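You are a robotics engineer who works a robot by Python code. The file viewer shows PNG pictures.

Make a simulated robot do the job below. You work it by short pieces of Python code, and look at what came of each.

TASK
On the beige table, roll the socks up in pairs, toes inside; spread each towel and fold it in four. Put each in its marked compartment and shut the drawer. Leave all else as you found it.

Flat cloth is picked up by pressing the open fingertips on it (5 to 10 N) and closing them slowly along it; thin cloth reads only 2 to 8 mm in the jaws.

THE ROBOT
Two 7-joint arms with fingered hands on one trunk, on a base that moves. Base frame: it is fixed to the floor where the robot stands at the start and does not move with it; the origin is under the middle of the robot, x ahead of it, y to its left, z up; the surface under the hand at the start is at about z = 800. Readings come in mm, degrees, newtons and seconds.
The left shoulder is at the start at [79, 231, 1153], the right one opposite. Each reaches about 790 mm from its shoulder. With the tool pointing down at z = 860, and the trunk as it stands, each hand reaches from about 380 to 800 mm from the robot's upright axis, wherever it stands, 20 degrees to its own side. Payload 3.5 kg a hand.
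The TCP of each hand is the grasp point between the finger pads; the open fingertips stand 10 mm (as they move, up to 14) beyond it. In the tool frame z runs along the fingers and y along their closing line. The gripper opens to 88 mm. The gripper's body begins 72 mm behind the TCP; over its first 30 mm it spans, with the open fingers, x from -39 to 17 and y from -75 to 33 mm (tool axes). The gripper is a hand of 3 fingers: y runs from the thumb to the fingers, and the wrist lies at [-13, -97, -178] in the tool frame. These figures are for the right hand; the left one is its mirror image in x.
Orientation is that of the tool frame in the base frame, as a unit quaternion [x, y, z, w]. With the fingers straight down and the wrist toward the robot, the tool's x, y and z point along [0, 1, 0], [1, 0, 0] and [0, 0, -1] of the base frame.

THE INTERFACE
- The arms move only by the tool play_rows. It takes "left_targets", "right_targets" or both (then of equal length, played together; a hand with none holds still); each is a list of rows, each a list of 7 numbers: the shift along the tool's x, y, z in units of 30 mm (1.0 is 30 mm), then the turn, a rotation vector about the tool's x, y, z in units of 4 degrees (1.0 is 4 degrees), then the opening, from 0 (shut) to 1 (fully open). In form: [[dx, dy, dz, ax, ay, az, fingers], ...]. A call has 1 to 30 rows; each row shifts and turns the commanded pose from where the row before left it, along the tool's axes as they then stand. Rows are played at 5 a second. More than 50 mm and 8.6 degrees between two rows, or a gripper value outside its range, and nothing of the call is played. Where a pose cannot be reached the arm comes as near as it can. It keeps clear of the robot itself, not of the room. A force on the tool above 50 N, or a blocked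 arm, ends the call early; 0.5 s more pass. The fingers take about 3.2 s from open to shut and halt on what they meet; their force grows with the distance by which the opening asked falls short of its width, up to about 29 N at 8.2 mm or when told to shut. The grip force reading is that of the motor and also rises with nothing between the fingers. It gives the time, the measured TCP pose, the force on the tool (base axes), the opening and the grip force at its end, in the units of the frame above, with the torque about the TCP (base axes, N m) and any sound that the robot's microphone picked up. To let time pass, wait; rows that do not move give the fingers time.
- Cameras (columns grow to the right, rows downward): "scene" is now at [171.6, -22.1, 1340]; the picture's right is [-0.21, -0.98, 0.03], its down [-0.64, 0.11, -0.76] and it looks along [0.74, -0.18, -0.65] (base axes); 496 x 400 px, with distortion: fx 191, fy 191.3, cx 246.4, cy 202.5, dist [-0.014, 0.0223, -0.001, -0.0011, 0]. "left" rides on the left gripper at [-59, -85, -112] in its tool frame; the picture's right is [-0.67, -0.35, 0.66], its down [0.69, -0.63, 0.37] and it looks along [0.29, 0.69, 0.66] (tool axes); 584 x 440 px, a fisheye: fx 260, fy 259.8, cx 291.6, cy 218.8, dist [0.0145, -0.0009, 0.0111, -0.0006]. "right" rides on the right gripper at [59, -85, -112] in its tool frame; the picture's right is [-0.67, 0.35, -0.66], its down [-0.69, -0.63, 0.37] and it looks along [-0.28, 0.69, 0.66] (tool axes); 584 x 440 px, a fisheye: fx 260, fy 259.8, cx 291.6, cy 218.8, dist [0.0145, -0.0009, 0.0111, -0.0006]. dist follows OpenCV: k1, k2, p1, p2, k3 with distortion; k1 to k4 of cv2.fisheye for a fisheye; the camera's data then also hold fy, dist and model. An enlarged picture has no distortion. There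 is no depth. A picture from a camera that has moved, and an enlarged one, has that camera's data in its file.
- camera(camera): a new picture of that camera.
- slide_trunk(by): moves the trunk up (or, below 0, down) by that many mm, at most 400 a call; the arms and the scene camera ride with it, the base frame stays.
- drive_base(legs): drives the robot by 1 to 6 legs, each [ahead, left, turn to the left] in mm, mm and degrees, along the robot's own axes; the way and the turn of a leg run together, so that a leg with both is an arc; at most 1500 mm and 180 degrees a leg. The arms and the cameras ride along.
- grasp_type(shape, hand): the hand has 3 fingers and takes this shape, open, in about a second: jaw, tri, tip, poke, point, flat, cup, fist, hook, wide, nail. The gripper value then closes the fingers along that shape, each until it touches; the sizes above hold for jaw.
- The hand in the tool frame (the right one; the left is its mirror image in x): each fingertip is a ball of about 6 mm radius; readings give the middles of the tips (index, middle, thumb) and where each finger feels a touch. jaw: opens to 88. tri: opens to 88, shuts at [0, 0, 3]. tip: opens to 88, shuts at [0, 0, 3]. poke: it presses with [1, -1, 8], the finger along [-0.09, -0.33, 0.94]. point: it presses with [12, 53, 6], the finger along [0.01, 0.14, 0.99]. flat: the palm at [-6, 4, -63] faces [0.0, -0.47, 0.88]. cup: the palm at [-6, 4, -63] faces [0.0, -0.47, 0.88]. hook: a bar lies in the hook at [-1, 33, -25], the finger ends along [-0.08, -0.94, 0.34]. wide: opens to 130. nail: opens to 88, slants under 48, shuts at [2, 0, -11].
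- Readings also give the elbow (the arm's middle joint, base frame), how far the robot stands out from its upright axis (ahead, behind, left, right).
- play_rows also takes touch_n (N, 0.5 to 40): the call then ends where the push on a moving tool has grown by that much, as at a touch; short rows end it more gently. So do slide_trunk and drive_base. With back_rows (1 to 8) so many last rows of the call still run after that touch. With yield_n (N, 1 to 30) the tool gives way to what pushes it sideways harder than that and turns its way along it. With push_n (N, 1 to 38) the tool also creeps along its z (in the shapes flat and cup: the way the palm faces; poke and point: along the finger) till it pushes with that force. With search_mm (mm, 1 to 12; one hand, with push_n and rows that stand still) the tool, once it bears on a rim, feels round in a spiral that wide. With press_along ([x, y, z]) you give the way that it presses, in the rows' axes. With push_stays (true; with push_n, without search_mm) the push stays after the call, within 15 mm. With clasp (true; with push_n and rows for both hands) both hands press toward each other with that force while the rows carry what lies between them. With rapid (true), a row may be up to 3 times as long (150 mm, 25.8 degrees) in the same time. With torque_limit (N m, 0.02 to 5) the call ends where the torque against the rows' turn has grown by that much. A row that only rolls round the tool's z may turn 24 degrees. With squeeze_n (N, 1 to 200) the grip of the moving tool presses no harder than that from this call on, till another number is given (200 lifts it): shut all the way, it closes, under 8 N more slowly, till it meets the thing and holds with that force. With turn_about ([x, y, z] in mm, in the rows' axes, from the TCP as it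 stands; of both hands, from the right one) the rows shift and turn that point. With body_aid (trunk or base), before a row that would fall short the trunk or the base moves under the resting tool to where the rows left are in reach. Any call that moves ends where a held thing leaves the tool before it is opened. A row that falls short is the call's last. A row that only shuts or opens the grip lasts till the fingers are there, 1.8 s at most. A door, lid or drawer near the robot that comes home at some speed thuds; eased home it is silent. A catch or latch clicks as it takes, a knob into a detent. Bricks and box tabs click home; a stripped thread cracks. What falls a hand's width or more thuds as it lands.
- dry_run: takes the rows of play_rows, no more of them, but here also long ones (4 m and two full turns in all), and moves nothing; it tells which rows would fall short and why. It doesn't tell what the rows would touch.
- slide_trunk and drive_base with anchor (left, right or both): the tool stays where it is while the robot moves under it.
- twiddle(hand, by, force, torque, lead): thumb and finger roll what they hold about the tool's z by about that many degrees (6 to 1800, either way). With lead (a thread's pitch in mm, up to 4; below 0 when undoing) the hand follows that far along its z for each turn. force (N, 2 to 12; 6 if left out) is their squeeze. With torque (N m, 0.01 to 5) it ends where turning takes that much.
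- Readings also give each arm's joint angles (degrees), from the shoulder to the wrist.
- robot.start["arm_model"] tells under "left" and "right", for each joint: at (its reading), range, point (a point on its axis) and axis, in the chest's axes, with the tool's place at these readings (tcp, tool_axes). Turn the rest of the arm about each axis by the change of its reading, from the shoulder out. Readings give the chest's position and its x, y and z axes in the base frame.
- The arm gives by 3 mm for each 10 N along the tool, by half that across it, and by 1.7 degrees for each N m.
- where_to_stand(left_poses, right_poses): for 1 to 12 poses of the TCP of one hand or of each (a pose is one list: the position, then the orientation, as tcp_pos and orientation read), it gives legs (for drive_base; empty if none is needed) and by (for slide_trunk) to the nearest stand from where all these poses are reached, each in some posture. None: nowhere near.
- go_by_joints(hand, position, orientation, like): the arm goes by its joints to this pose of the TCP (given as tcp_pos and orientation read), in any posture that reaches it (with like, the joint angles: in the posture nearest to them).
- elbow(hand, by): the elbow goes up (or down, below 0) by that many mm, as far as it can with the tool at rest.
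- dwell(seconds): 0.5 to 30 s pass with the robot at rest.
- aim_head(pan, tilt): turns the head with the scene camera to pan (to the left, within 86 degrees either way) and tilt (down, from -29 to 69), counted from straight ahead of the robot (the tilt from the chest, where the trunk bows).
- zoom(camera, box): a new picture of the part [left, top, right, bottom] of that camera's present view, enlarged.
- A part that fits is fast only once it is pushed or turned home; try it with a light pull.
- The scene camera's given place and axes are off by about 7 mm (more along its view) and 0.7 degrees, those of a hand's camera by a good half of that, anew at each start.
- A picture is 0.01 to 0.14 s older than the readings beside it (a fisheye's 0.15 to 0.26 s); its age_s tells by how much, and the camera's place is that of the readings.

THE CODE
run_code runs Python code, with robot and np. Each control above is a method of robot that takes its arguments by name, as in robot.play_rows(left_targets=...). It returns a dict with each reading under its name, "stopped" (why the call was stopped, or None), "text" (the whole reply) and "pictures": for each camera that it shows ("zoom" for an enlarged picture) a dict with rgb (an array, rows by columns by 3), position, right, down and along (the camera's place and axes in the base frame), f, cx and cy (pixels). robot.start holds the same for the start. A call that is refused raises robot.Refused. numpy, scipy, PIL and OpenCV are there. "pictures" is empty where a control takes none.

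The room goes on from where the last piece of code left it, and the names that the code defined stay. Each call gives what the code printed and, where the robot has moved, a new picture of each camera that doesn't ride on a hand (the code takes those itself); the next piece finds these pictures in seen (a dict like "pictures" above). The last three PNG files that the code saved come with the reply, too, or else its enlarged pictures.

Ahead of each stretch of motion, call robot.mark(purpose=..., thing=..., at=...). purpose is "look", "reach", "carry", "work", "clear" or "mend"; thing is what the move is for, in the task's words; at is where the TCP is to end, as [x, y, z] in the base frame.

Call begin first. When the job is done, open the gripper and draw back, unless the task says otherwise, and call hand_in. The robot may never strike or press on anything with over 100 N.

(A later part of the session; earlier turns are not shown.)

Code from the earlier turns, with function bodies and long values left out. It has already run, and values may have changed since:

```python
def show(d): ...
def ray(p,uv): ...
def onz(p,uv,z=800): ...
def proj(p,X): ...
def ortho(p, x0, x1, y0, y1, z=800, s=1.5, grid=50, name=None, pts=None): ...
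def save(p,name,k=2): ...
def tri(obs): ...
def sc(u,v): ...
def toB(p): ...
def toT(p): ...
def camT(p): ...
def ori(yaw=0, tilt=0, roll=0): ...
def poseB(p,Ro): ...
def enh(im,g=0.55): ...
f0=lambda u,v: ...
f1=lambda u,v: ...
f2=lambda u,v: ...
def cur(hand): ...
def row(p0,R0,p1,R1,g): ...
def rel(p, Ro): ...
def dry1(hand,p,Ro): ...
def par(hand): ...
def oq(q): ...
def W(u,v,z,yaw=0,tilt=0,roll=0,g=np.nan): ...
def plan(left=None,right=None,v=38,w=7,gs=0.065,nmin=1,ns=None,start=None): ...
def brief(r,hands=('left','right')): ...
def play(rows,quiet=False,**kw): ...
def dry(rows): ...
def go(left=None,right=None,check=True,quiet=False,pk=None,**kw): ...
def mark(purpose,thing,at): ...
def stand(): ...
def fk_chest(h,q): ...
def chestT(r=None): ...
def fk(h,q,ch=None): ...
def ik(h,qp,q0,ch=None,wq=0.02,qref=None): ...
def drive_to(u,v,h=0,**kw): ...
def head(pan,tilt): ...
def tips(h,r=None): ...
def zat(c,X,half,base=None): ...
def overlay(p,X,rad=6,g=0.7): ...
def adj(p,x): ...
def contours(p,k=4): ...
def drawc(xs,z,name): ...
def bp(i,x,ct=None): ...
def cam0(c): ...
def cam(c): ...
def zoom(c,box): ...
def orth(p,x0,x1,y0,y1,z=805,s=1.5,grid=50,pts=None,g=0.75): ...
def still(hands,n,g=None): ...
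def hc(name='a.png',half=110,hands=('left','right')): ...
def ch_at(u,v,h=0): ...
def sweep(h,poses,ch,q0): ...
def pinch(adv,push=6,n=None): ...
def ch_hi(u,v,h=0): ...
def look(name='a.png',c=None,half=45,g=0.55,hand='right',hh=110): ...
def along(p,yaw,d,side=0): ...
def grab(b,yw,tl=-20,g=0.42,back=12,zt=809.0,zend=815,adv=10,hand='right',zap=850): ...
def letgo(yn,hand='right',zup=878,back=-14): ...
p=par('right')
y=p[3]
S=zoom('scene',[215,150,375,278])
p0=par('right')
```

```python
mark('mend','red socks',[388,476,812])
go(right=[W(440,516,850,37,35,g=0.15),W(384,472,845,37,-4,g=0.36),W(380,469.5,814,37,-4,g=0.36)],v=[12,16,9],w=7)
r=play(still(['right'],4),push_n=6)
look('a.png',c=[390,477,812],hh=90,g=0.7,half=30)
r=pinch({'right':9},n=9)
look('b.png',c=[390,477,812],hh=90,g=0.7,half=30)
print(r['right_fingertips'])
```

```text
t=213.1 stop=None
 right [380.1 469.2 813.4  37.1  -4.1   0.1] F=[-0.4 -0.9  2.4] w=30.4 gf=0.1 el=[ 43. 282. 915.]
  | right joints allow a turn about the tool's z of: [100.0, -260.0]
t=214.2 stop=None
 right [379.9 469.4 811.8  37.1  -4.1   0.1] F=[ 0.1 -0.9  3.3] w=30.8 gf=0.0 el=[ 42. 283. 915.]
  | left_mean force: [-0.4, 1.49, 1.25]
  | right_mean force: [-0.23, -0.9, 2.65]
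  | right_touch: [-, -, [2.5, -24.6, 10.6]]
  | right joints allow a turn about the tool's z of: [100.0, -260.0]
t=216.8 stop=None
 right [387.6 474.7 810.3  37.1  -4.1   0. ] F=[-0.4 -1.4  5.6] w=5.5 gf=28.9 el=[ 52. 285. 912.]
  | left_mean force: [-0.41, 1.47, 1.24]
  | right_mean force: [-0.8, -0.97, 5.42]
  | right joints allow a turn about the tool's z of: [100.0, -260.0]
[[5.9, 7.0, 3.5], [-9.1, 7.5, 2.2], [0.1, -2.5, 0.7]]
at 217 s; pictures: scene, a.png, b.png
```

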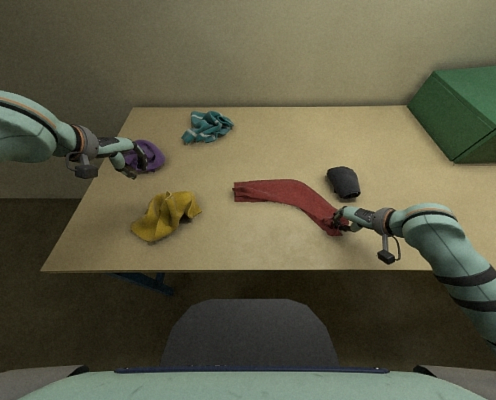

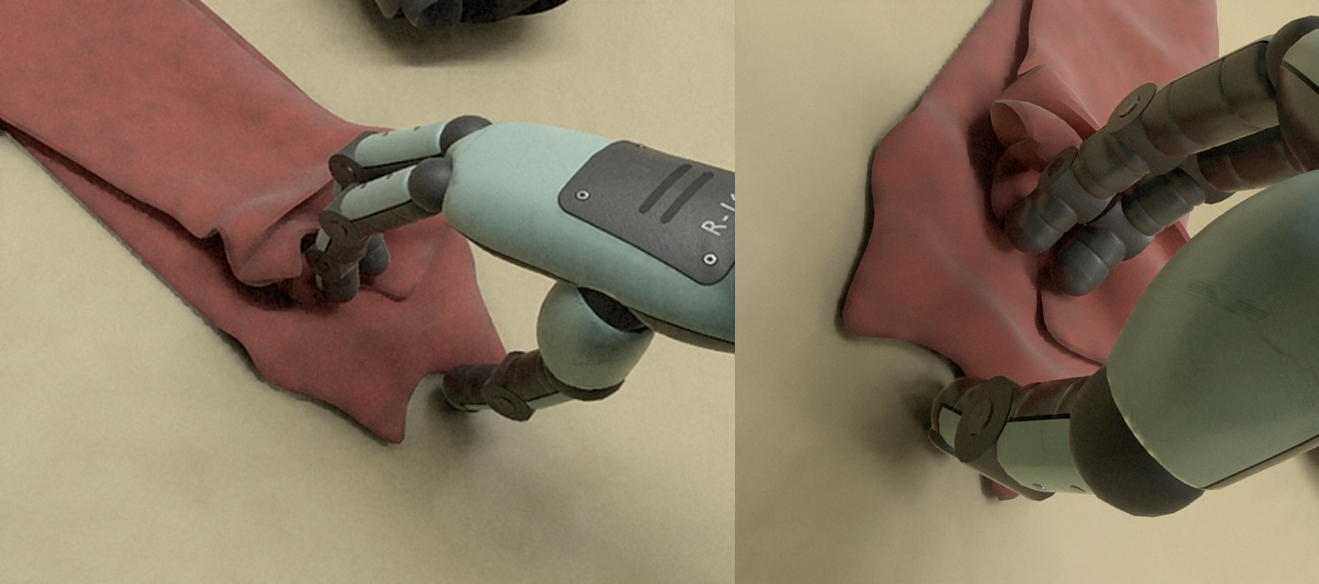

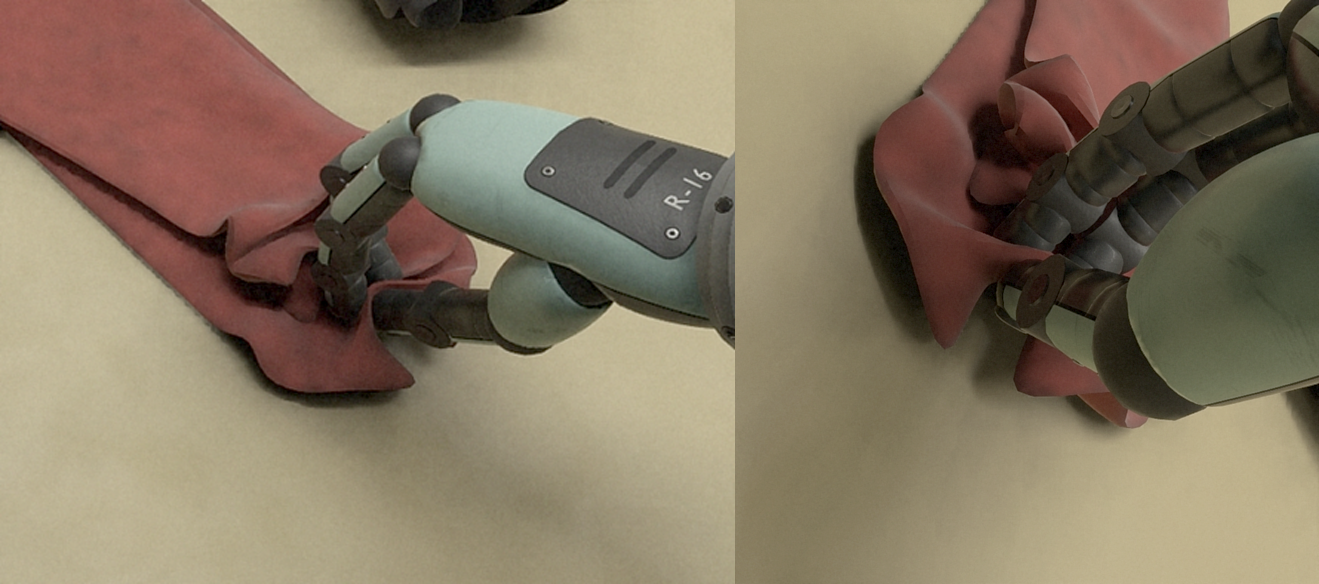

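```python
mark('work','red socks',[450,523,830])
p0=par('right')
go(right=[W(*along(p0,37,5),835,37,12),W(*along(p0,37,40),849,37,38),W(*along(p0,37,80),830,38,54)],v=10,w=6)
look(c=[430,510,815],hh=120,g=0.7)
```

```text
t=219.8 stop=None
 right [451.3 522.8 828.5  37.9  53.9   0.2] F=[-1.7  1.5  3.4] w=5.3 gf=28.8 el=[ 327.  357. 1024.]
  | right joints allow a turn about the tool's z of: [110.0, -60.0]
at 220 s; pictures: scene, a.png
```

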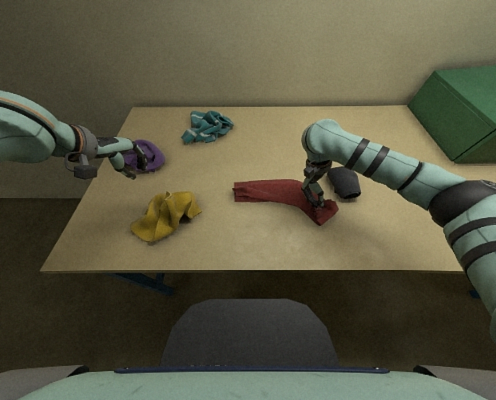

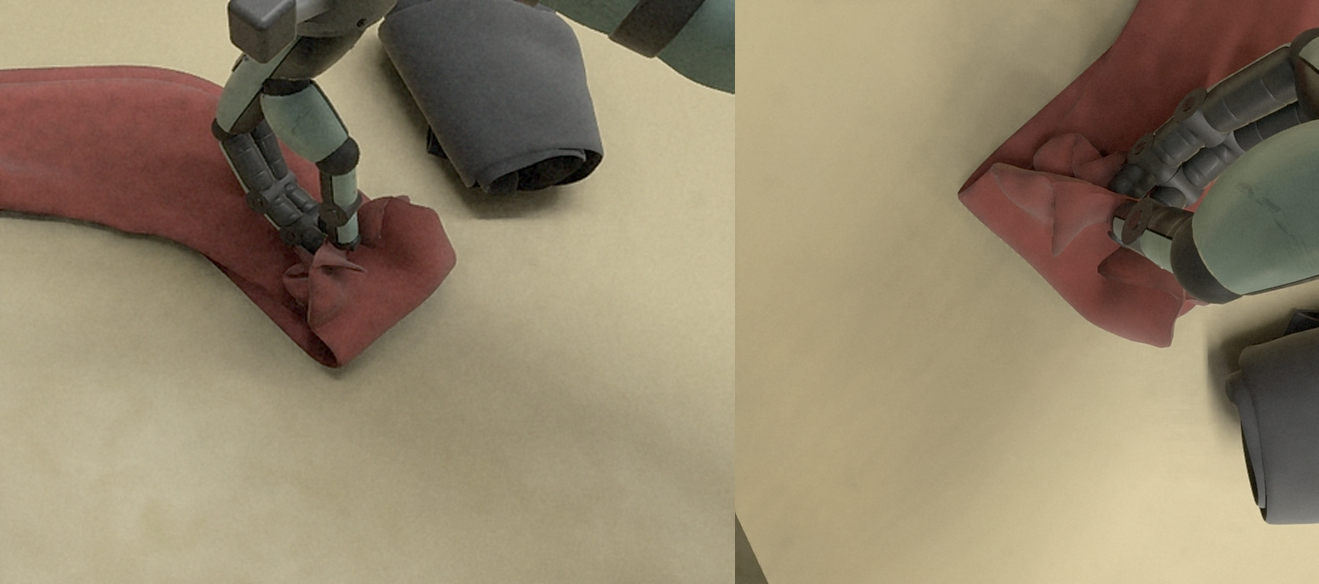

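```python
p1=par('right')
go(right=[W(*along(p1,38,0),826,38,48,g=0),W(*along(p1,38,2),830,38,46,g=0.2),W(*along(p1,38,18),852,38,38,g=0.3),W(*along(p1,38,-22),872,38,-8,g=0.5)],v=10,w=6)
look(c=[435,510,812],hh=120,g=0.7)
S=zoom('scene',[255,160,375,256])
save(orth(S,360,600,430,690,s=3,grid=20,g=0.7),'b.png',1)
```

```text
t=223.3 stop=None
 right [433.7 508.9 872.   38.1  -8.2  -0.3] F=[-0.4 -1.6  1.1] w=42.9 gf=0.1 el=[122. 289. 914.]
  | right joints allow a turn about the tool's z of: [100.0, -270.0]
at 223 s; pictures: scene, a.png, b.png
```

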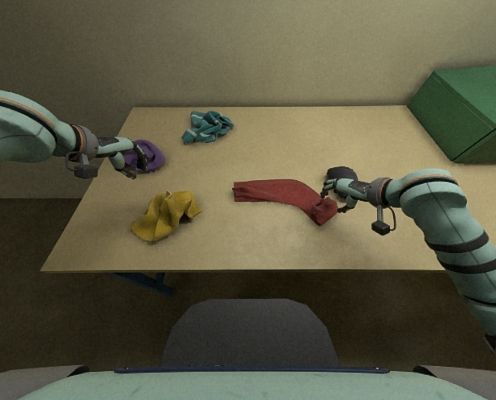

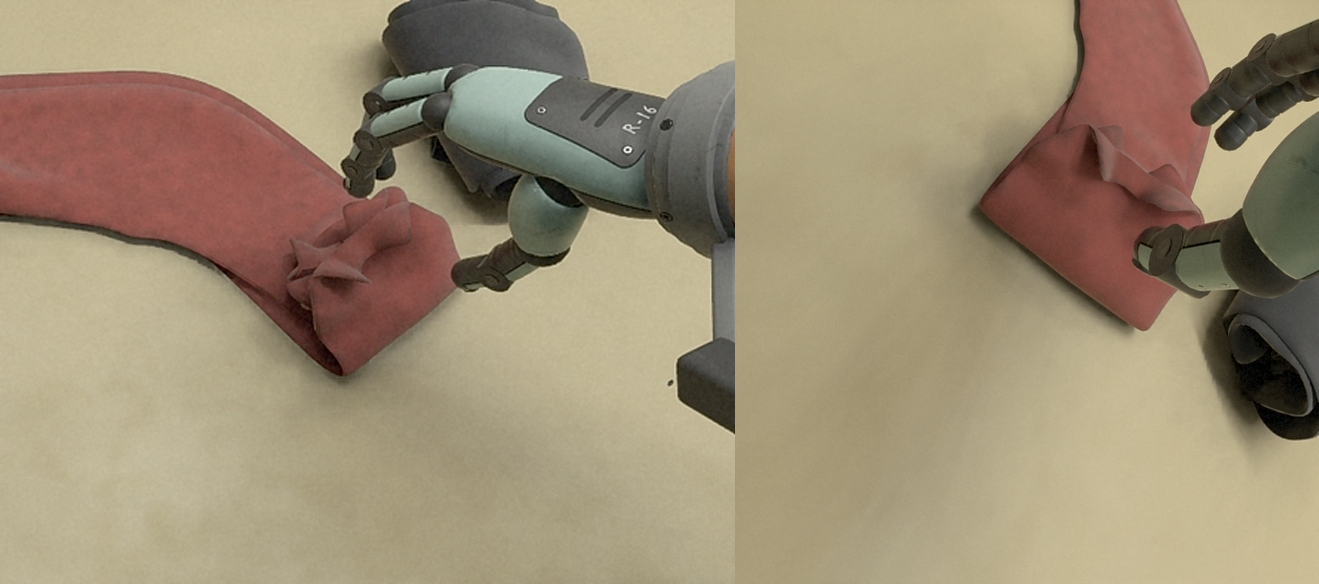

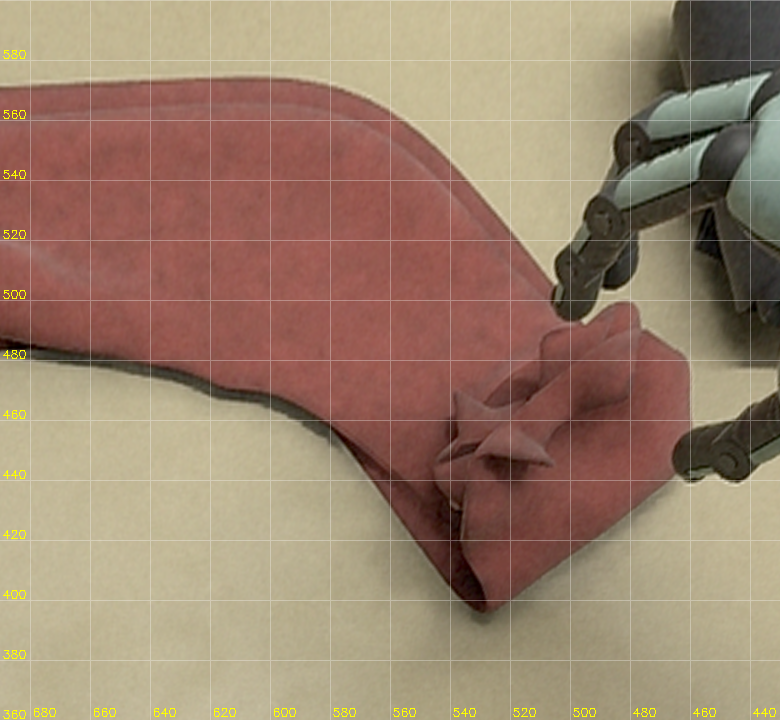

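```python
mark('work','red socks',[485,548,833])
r=grab([420,495],37,tl=-15,g=0.58,back=11,zend=815.5,adv=17,zap=858)
look('a.png',c=[445,515,815],hh=120,g=0.7)
if r['right_grasp_force']>20:
    p0=par('right')
    go(right=[W(*along(p0,37,4),828,38,8),W(*along(p0,39,20),839,42,38),W(*along(p0,41,46),832,48,64)],v=9,w=6.5)
    look('b.png',c=[470,535,820],hh=120,g=0.7)
```

```text
t=228.0 stop=None
 right [448.4 516.4 816.3  36.7 -14.5   0.1] F=[ 0.8 -1.4  2.9] w=8.6 gf=28.9 el=[ 87. 331. 874.]
  | left_mean force: [1.29, -0.14, 2.18]
  | right_mean force: [0.74, -1.62, 2.77]
  | right joints allow a turn about the tool's z of: [70.0, -260.0]
t=231.7 stop=None
 right [483.8 547.  830.7  48.1  63.7  -0.1] F=[-0.8  2.6  2.9] w=3.3 gf=29.2 el=[ 363.  427. 1040.]
  | right joints allow a turn about the tool's z of: [110.0, -40.0]
at 232 s; pictures: scene, a.png, b.png
```

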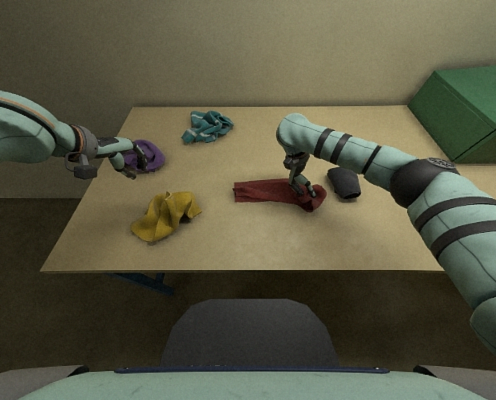

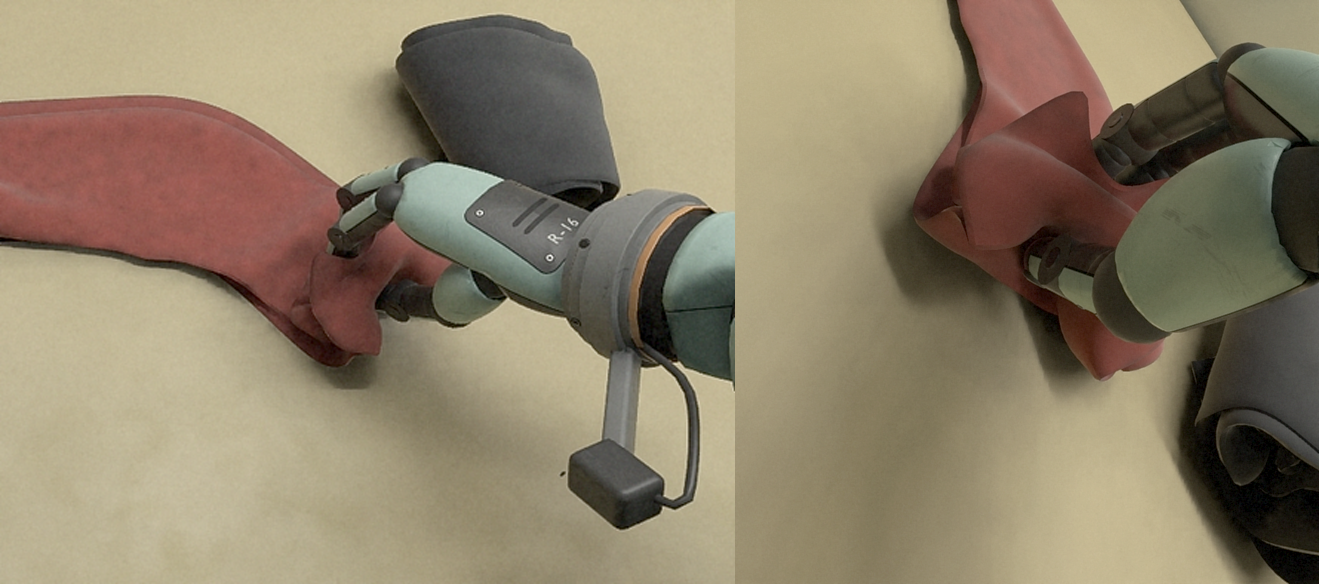

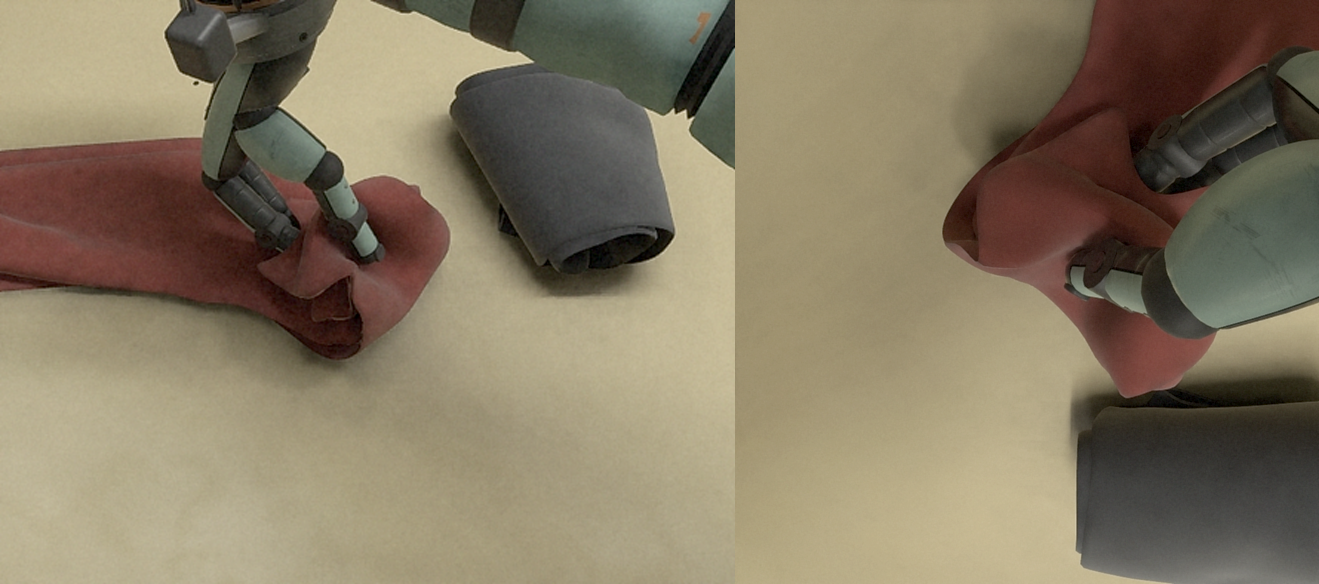

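```python
p=par('right')
go(right=[W(*along(p,48,8),830,48,62)],v=6)
letgo(48,zup=876,back=-22)
look(c=[480,545,812],hh=120,g=0.7)
S=zoom('scene',[245,155,365,251])
save(orth(S,380,620,450,710,s=3,grid=20,g=0.7),'b.png',1)
```

```text
t=232.5 stop=None
 right [488.7 552.4 829.8  47.9  62.2   0.2] F=[-1.3  1.5  3.2] w=3.3 gf=28.4 el=[ 362.  431. 1038.]
  | right joints allow a turn about the tool's z of: [110.0, -50.0]
t=236.5 stop=None
 right [474.4 536.  876.1  48.   -8.3  -0.1] F=[-0.1 -0.6  0.4] w=38.3 gf=0.1 el=[175. 300. 924.]
  | right joints allow a turn about the tool's z of: [110.0, -250.0]
at 237 s; pictures: scene, a.png, b.png
```

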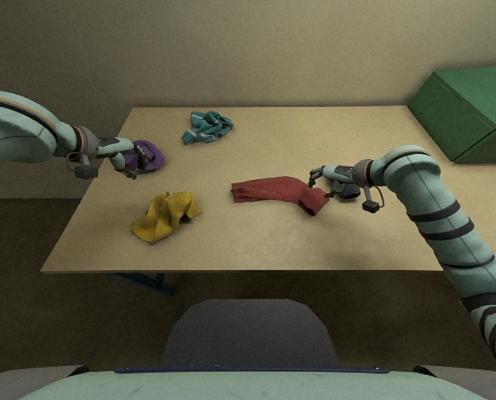

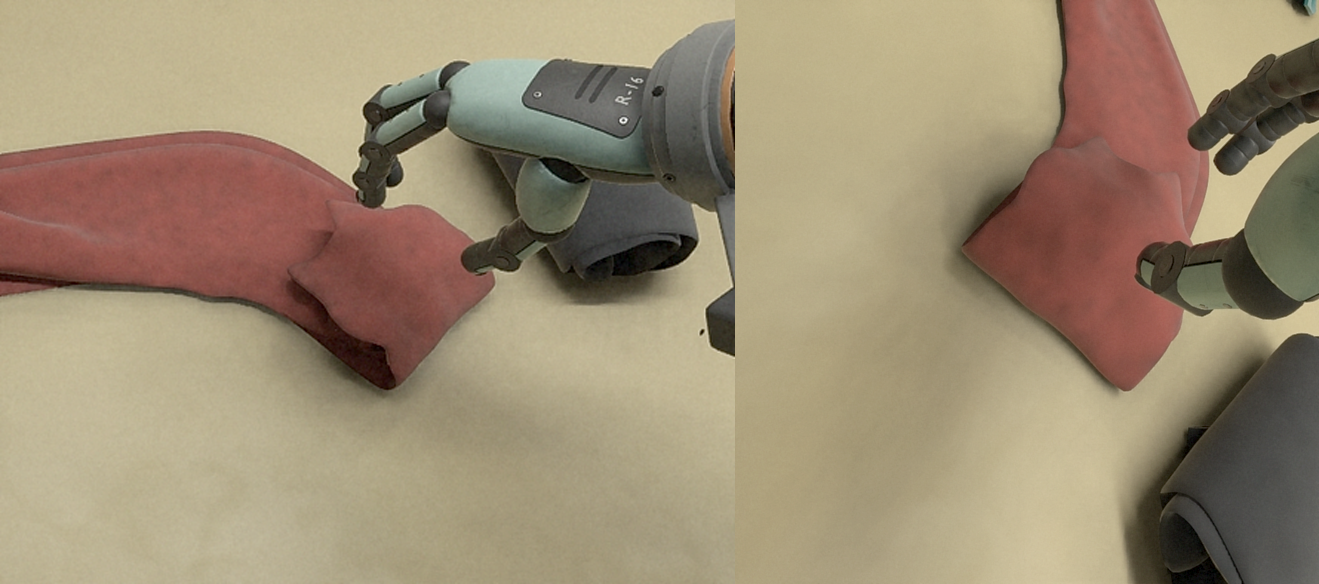

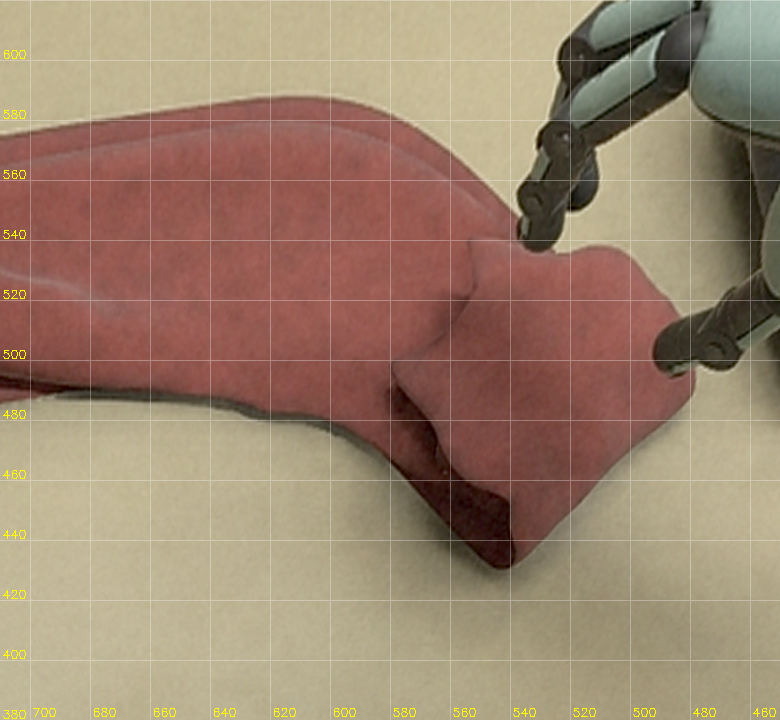

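```python
mark('work','red socks',[515,578,833])
r=grab([461,510],45,tl=-17,g=0.42,back=12,zend=815,adv=10,zap=858)
look('a.png',c=[480,530,815],hh=120,g=0.7)
if r['right_grasp_force']>20:
    p0=par('right')
    go(right=[W(*along(p0,46,7),833,46,5),W(*along(p0,49,36),848,51,35),W(*along(p0,52,70),832,60,60)],v=9,w=6.5)
    look('b.png',c=[505,565,820],hh=120,g=0.7)
```

```text
t=240.2 stop=None
 right [475.1 523.8 816.1  45.  -17.   -0.1] F=[ 0.5 -2.3  4.3] w=8.4 gf=28.5 el=[116. 330. 879.]
  | left_mean force: [0.18, 0.99, 1.96]
  | right_mean force: [0.44, -2.15, 4.24]
  | right joints allow a turn about the tool's z of: [80.0, -240.0]
t=243.8 stop=None
 right [518.7 580.9 830.7  60.   60.3   0.3] F=[-1.   1.6  2. ] w=2.2 gf=28.7 el=[ 368.  473. 1032.]
  | right joints allow a turn about the tool's z of: [130.0, -30.0]
at 244 s; pictures: scene, a.png, b.png
```

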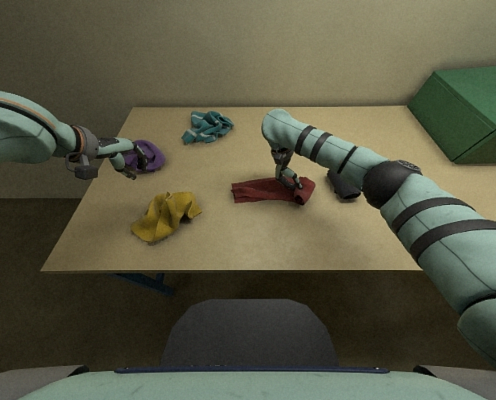

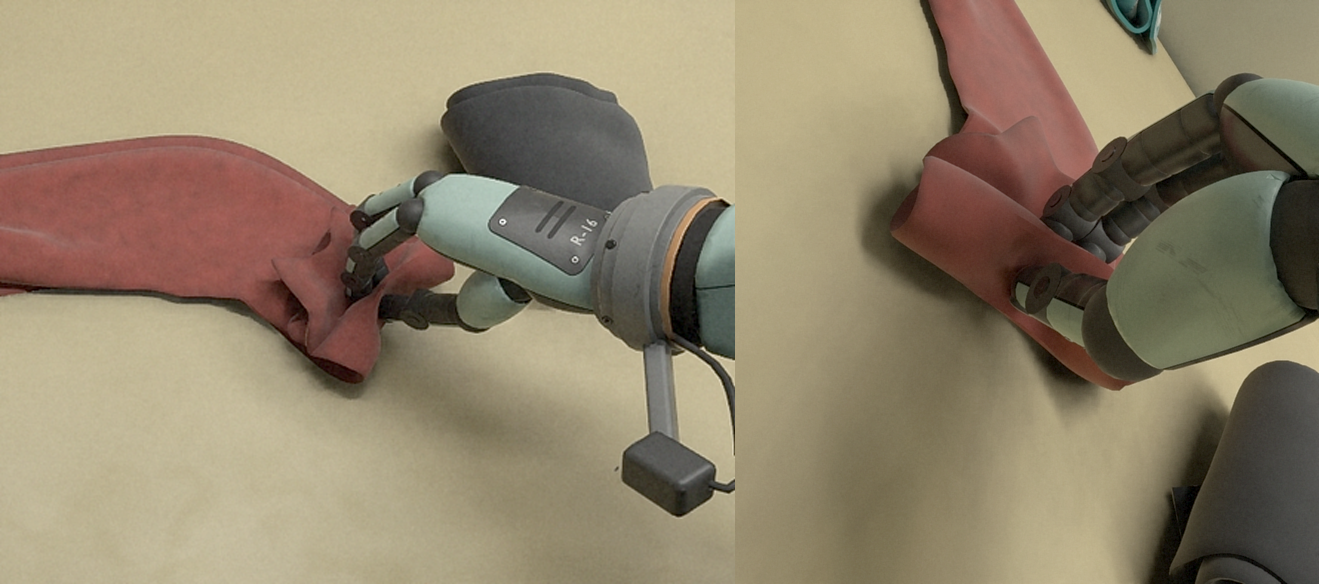

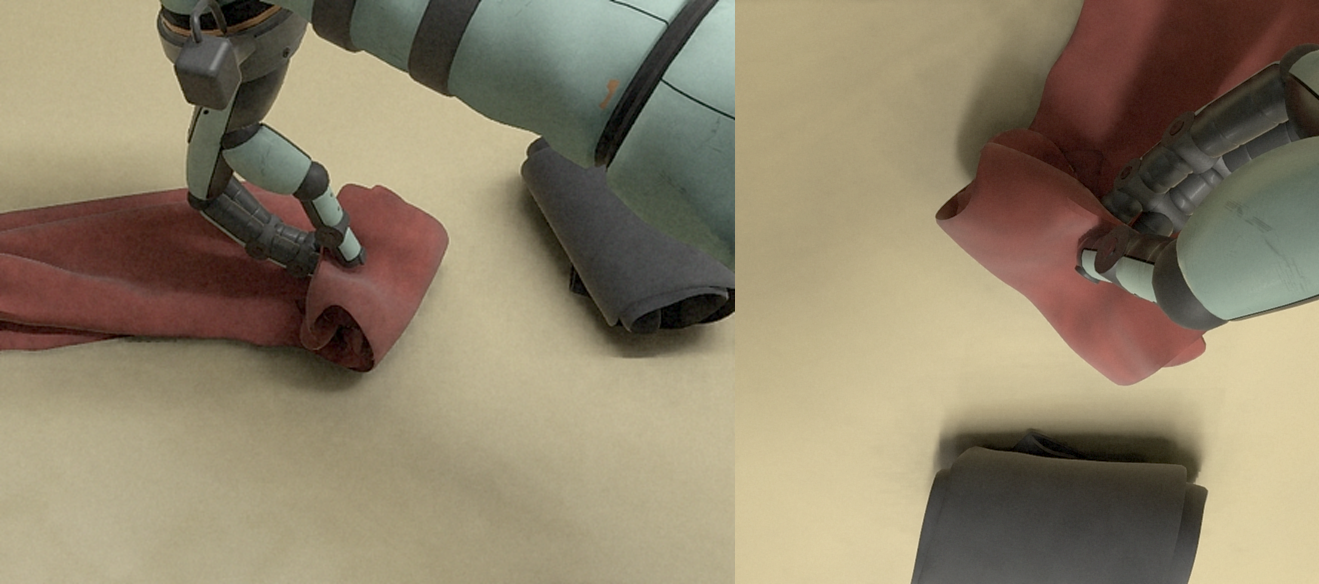

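```python
p=par('right')
go(right=[W(*along(p,58,8),830,60,60)],v=6)
letgo(60,zup=878,back=-22)
look(c=[510,575,812],hh=120,g=0.7)
S=zoom('scene',[235,150,355,246])
save(orth(S,400,640,470,730,s=3,grid=20,g=0.7),'b.png',1)
```

```text
t=244.7 stop=None
 right [522.4 587.3 830.5  60.1  60.   -0.2] F=[-0.7  1.6  2. ] w=0.9 gf=29.4 el=[ 369.  481. 1032.]
  | right joints allow a turn about the tool's z of: [120.0, -30.0]
t=248.7 stop=None
 right [512.1 567.7 877.9  59.9  -8.1  -0.2] F=[ 0.4 -1.4  0.2] w=38.1 gf=0.0 el=[227. 340. 919.]
  | right joints allow a turn about the tool's z of: [130.0, -240.0]
at 249 s; pictures: scene, a.png, b.png
```

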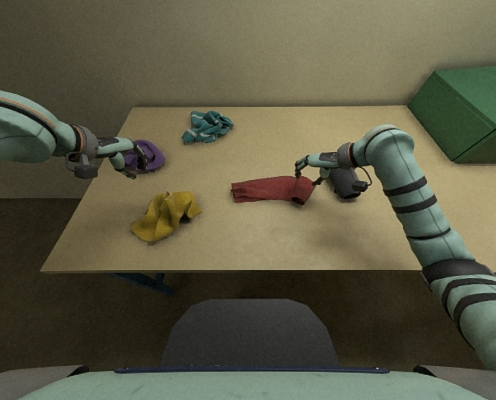

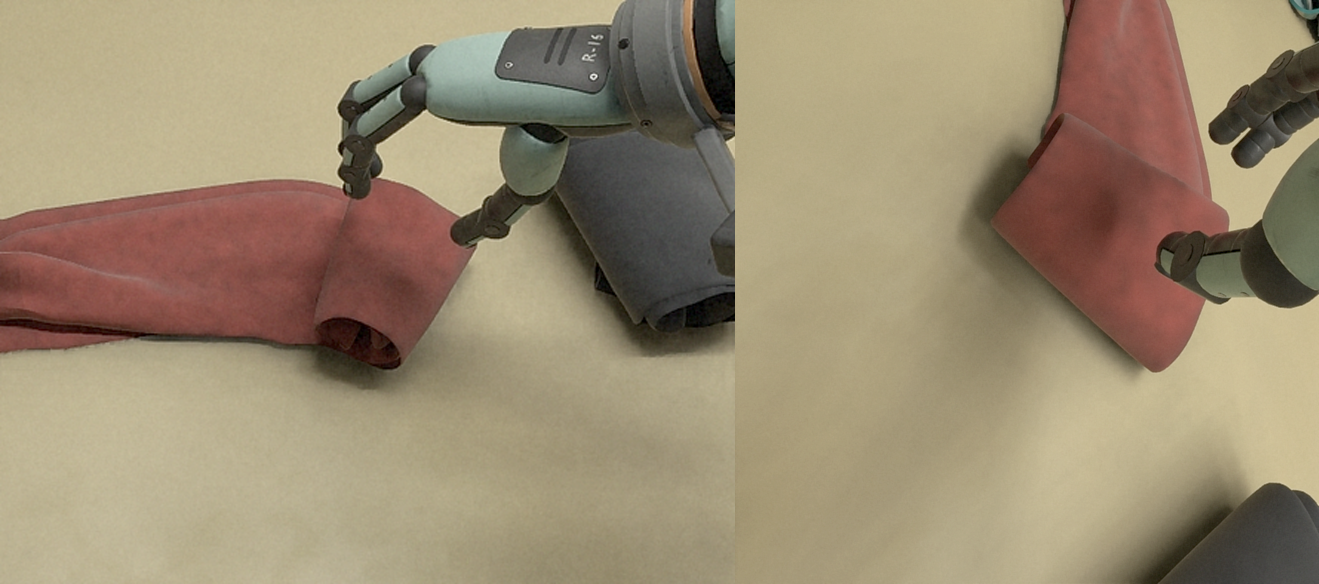

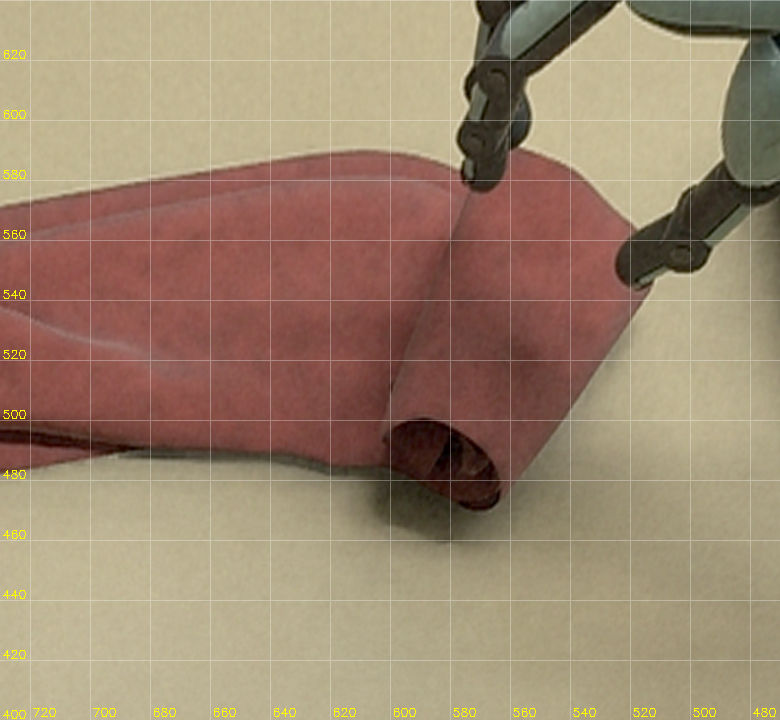

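```python
mark('work','red socks',[535,618,835])
drive_to(18,850,0,anchor='right')
r=grab([509,537],62,tl=-12,g=0.72,back=11,zend=816,adv=20,zap=862)
look('a.png',c=[525,575,820],hh=120,g=0.7)
if r['right_grasp_force']>20:
    p0=par('right')
    go(right=[W(*along(p0,68,4),826,65,10),W(*along(p0,76,19),838,76,40),W(*along(p0,82,44),834,90,68)],v=9,w=6.5)
    look('b.png',c=[530,610,820],hh=120,g=0.7)
```

```text
stand [ 14.  846.9  -0.3]
t=251.8 stop=None
 left [ 484.5 1121.   959.7  -25.3   -0.1   -0.1] F=[-0.4  0.9  0.9] w=16.5 gf=0.0 el=[ 191. 1370. 1171.]
 right [510.5 566.6 877.6  59.9  -8.2  -0.1] F=[-0.5 -0.9  0.6] w=38.1 gf=0.0 el=[196. 404. 934.]
t=258.2 stop=None
 right [530.5 578.1 816.   61.8 -11.8  -0. ] F=[ 0.5 -1.5  1.5] w=9.0 gf=29.0 el=[199. 439. 903.]
  | left_mean force: [-0.26, 0.92, 0.76]
  | right_mean force: [0.26, -1.16, 1.31]
  | right joints allow a turn about the tool's z of: [150.0, -210.0]
t=261.6 stop=None
 right [536.8 622.7 834.8  90.2  67.8  -0.1] F=[0.2 3.3 0.9] w=7.7 gf=29.3 el=[ 366.  528. 1028.]
  | right joints allow a turn about the tool's z of: [180.0, -60.0]
at 262 s; pictures: scene, a.png, b.png
```

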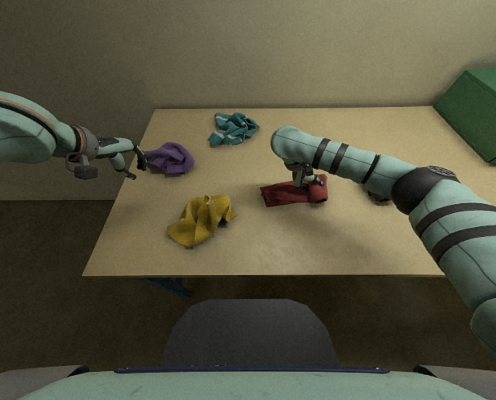

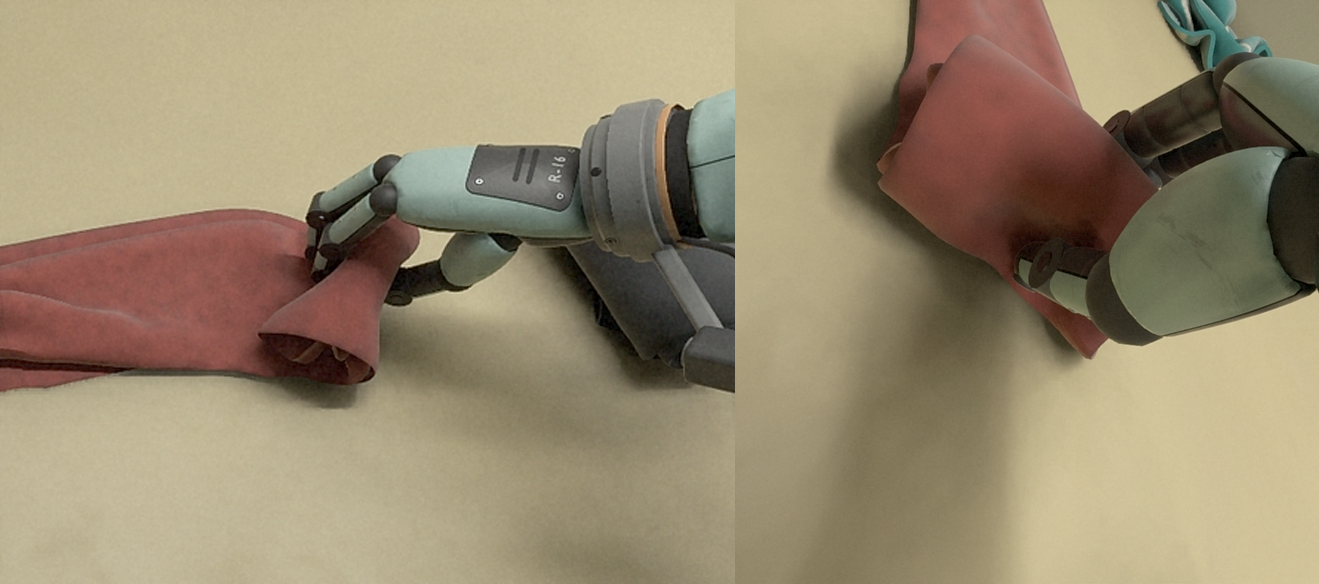

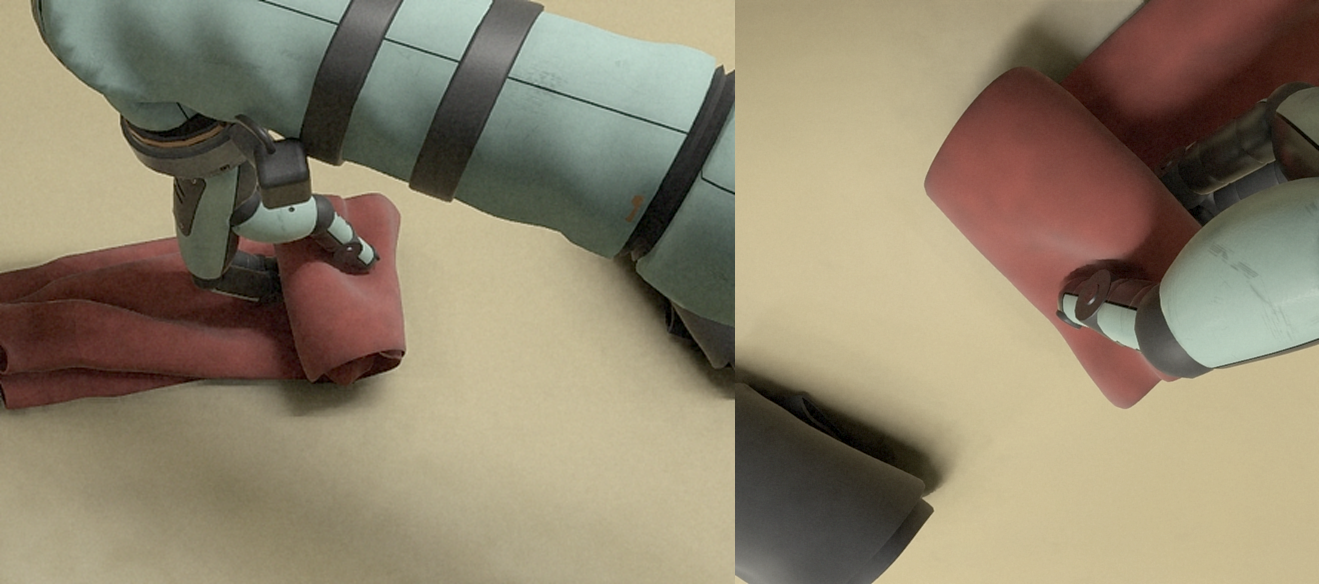

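```python
def letgo2(yn,zup=884,back=-8,gend=0.72):
    p=par('right');y=p[3];t=p[4]
    return go(right=[W(*along(p,y,2),p[2]+7,y,t-4,g=0.33),W(*along(p,y,24),p[2]+12,y,t-8,g=0.4),W(*along(p,y,50),p[2]+34,y,t-20,g=0.45),W(*along(p,y,back),zup,yn,-8,g=gend)],v=11,w=6.5)
letgo2(88)
look(c=[535,625,812],hh=120,g=0.7)
S=zoom('scene',[245,150,365,246])
save(orth(S,430,650,520,830,s=3,grid=20,g=0.7),'b.png',1)
```

```text
t=265.8 stop=None
 right [536.7 613.7 883.5  88.1  -7.9  -0. ] F=[0.3 0.1 0.8] w=61.6 gf=0.1 el=[273. 434. 965.]
  | right joints allow a turn about the tool's z of: [130.0, -60.0]
at 266 s; pictures: scene, a.png, b.png
```

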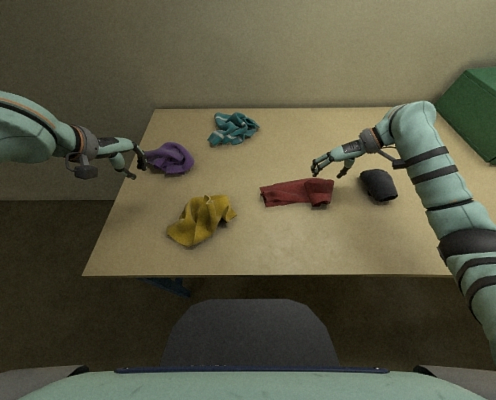

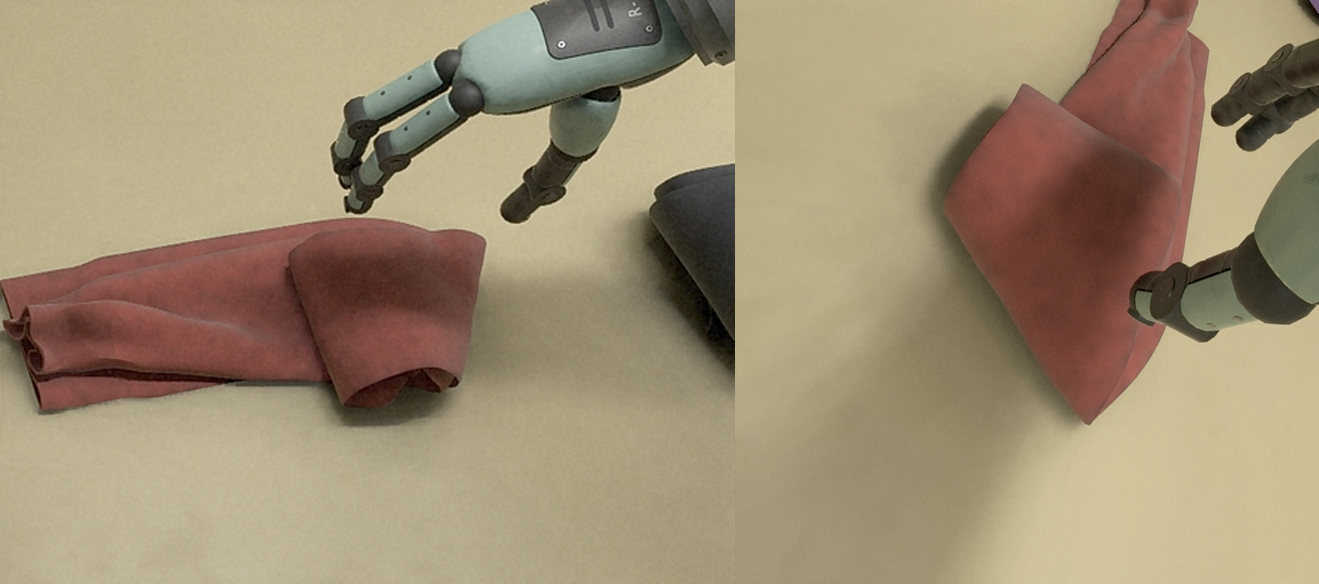

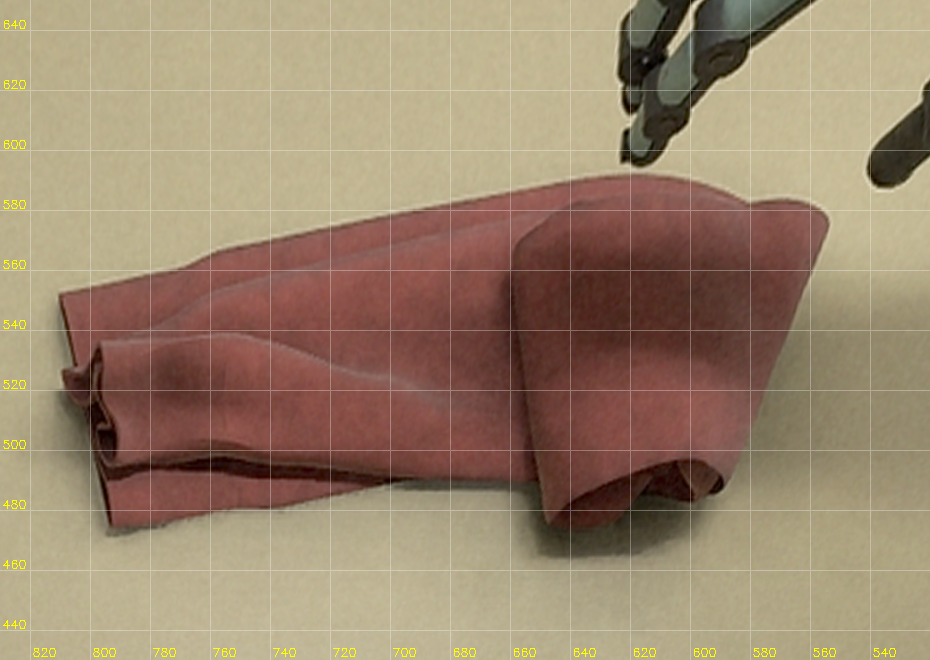

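```python
mark('mend','red socks',[550,636,848])
r=grab([553,564],76,tl=-17,g=0.36,back=12,zend=814,adv=9,zap=858)
look('a.png',c=[540,595,815],hh=120,g=0.7)
if r['right_grasp_force']>20:
    p0=par('right')
    go(right=[W(*along(p0,85,5),834,80,5),W(*along(p0,94,26),854,90,32),W(*along(p0,98,58),850,102,55)],v=9,w=6.5)
    look('b.png',c=[535,625,825],hh=120,g=0.7)
```

```text
t=270.4 stop=None
 right [556.4 580.1 814.7  75.8 -17.1   0.2] F=[ 0.6 -1.2  1.6] w=6.4 gf=29.5 el=[246. 450. 925.]
  | left_mean force: [0.1, -0.07, 1.22]
  | right_mean force: [0.52, -1.19, 1.46]
  | right joints allow a turn about the tool's z of: [230.0, -190.0]
t=273.5 stop=None
 right [549.  638.5 849.4 101.9  55.1   0.2] F=[0.5 1.7 1.4] w=4.6 gf=29.0 el=[ 353.  511. 1014.]
  | right joints allow a turn about the tool's z of: [200.0, -70.0]
at 274 s; pictures: scene, a.png, b.png
```

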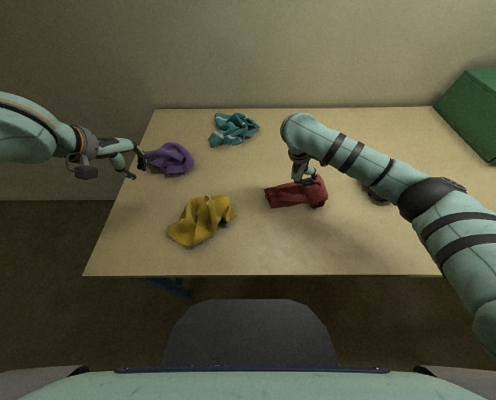

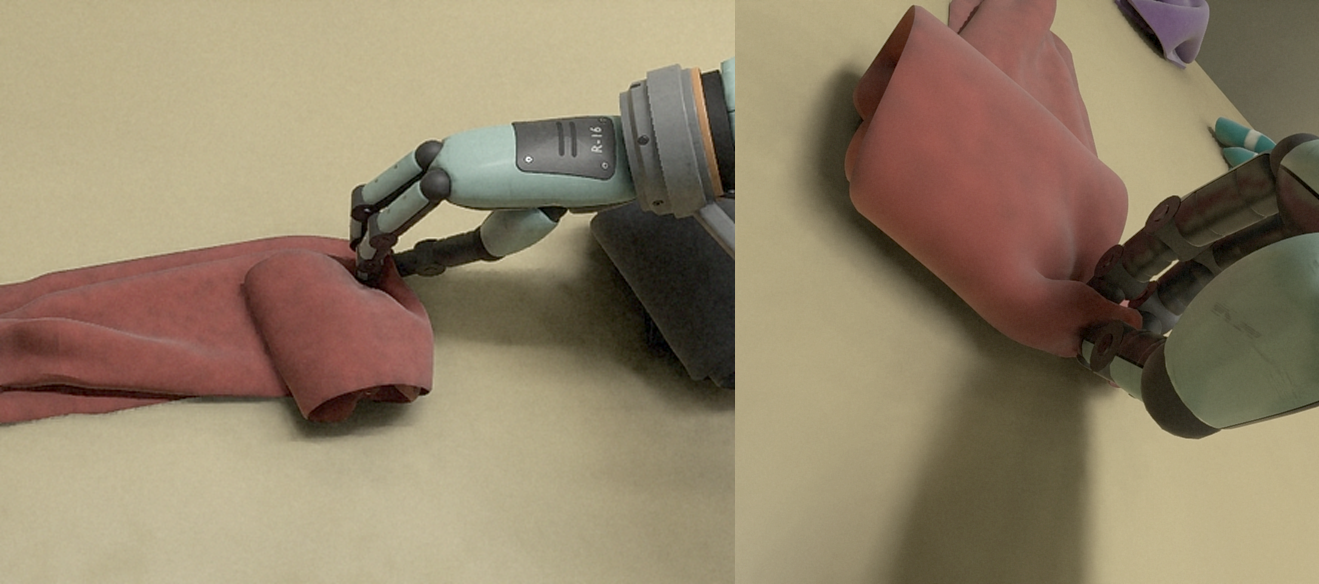

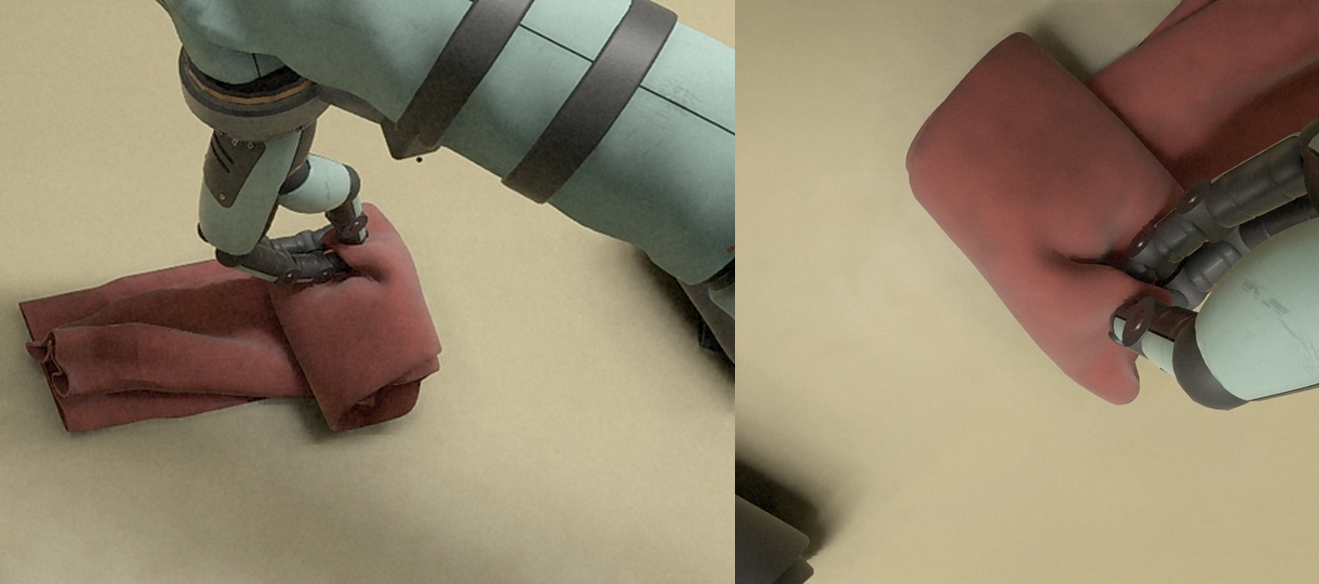

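```python
go(right=[W(545,658,838,102,60),W(543,664,831,102,60)],v=6)
look('a.png',c=[535,635,820],hh=120,g=0.7)
p=par('right')
go(right=[W(*along(p,102,1),838,102,58,g=0.22),W(*along(p,102,18),862,102,46,g=0.35),W(535,630,888,98,-8,g=0.45)],v=10,w=6.5)
look('b.png',c=[535,635,812],hh=120,g=0.7)
S=zoom('scene',[245,150,365,246])
save(orth(S,430,650,520,830,s=3,grid=20,g=0.7),'c.png',1)
```

```text
t=275.6 stop=None
 right [543.  663.1 831.6 102.2  59.8   0. ] F=[-0.2  2.4  1.6] w=4.6 gf=29.2 el=[ 358.  537. 1004.]
  | right joints allow a turn about the tool's z of: [190.0, -70.0]
t=279.2 stop=None
 right [534.4 629.8 887.9  98.   -7.9  -0.3] F=[-0.8 -0.7  1.1] w=38.5 gf=0.0 el=[292. 451. 970.]
  | right joints allow a turn about the tool's z of: [140.0, -50.0]
at 279 s; pictures: scene, a.png, b.png, c.png
```

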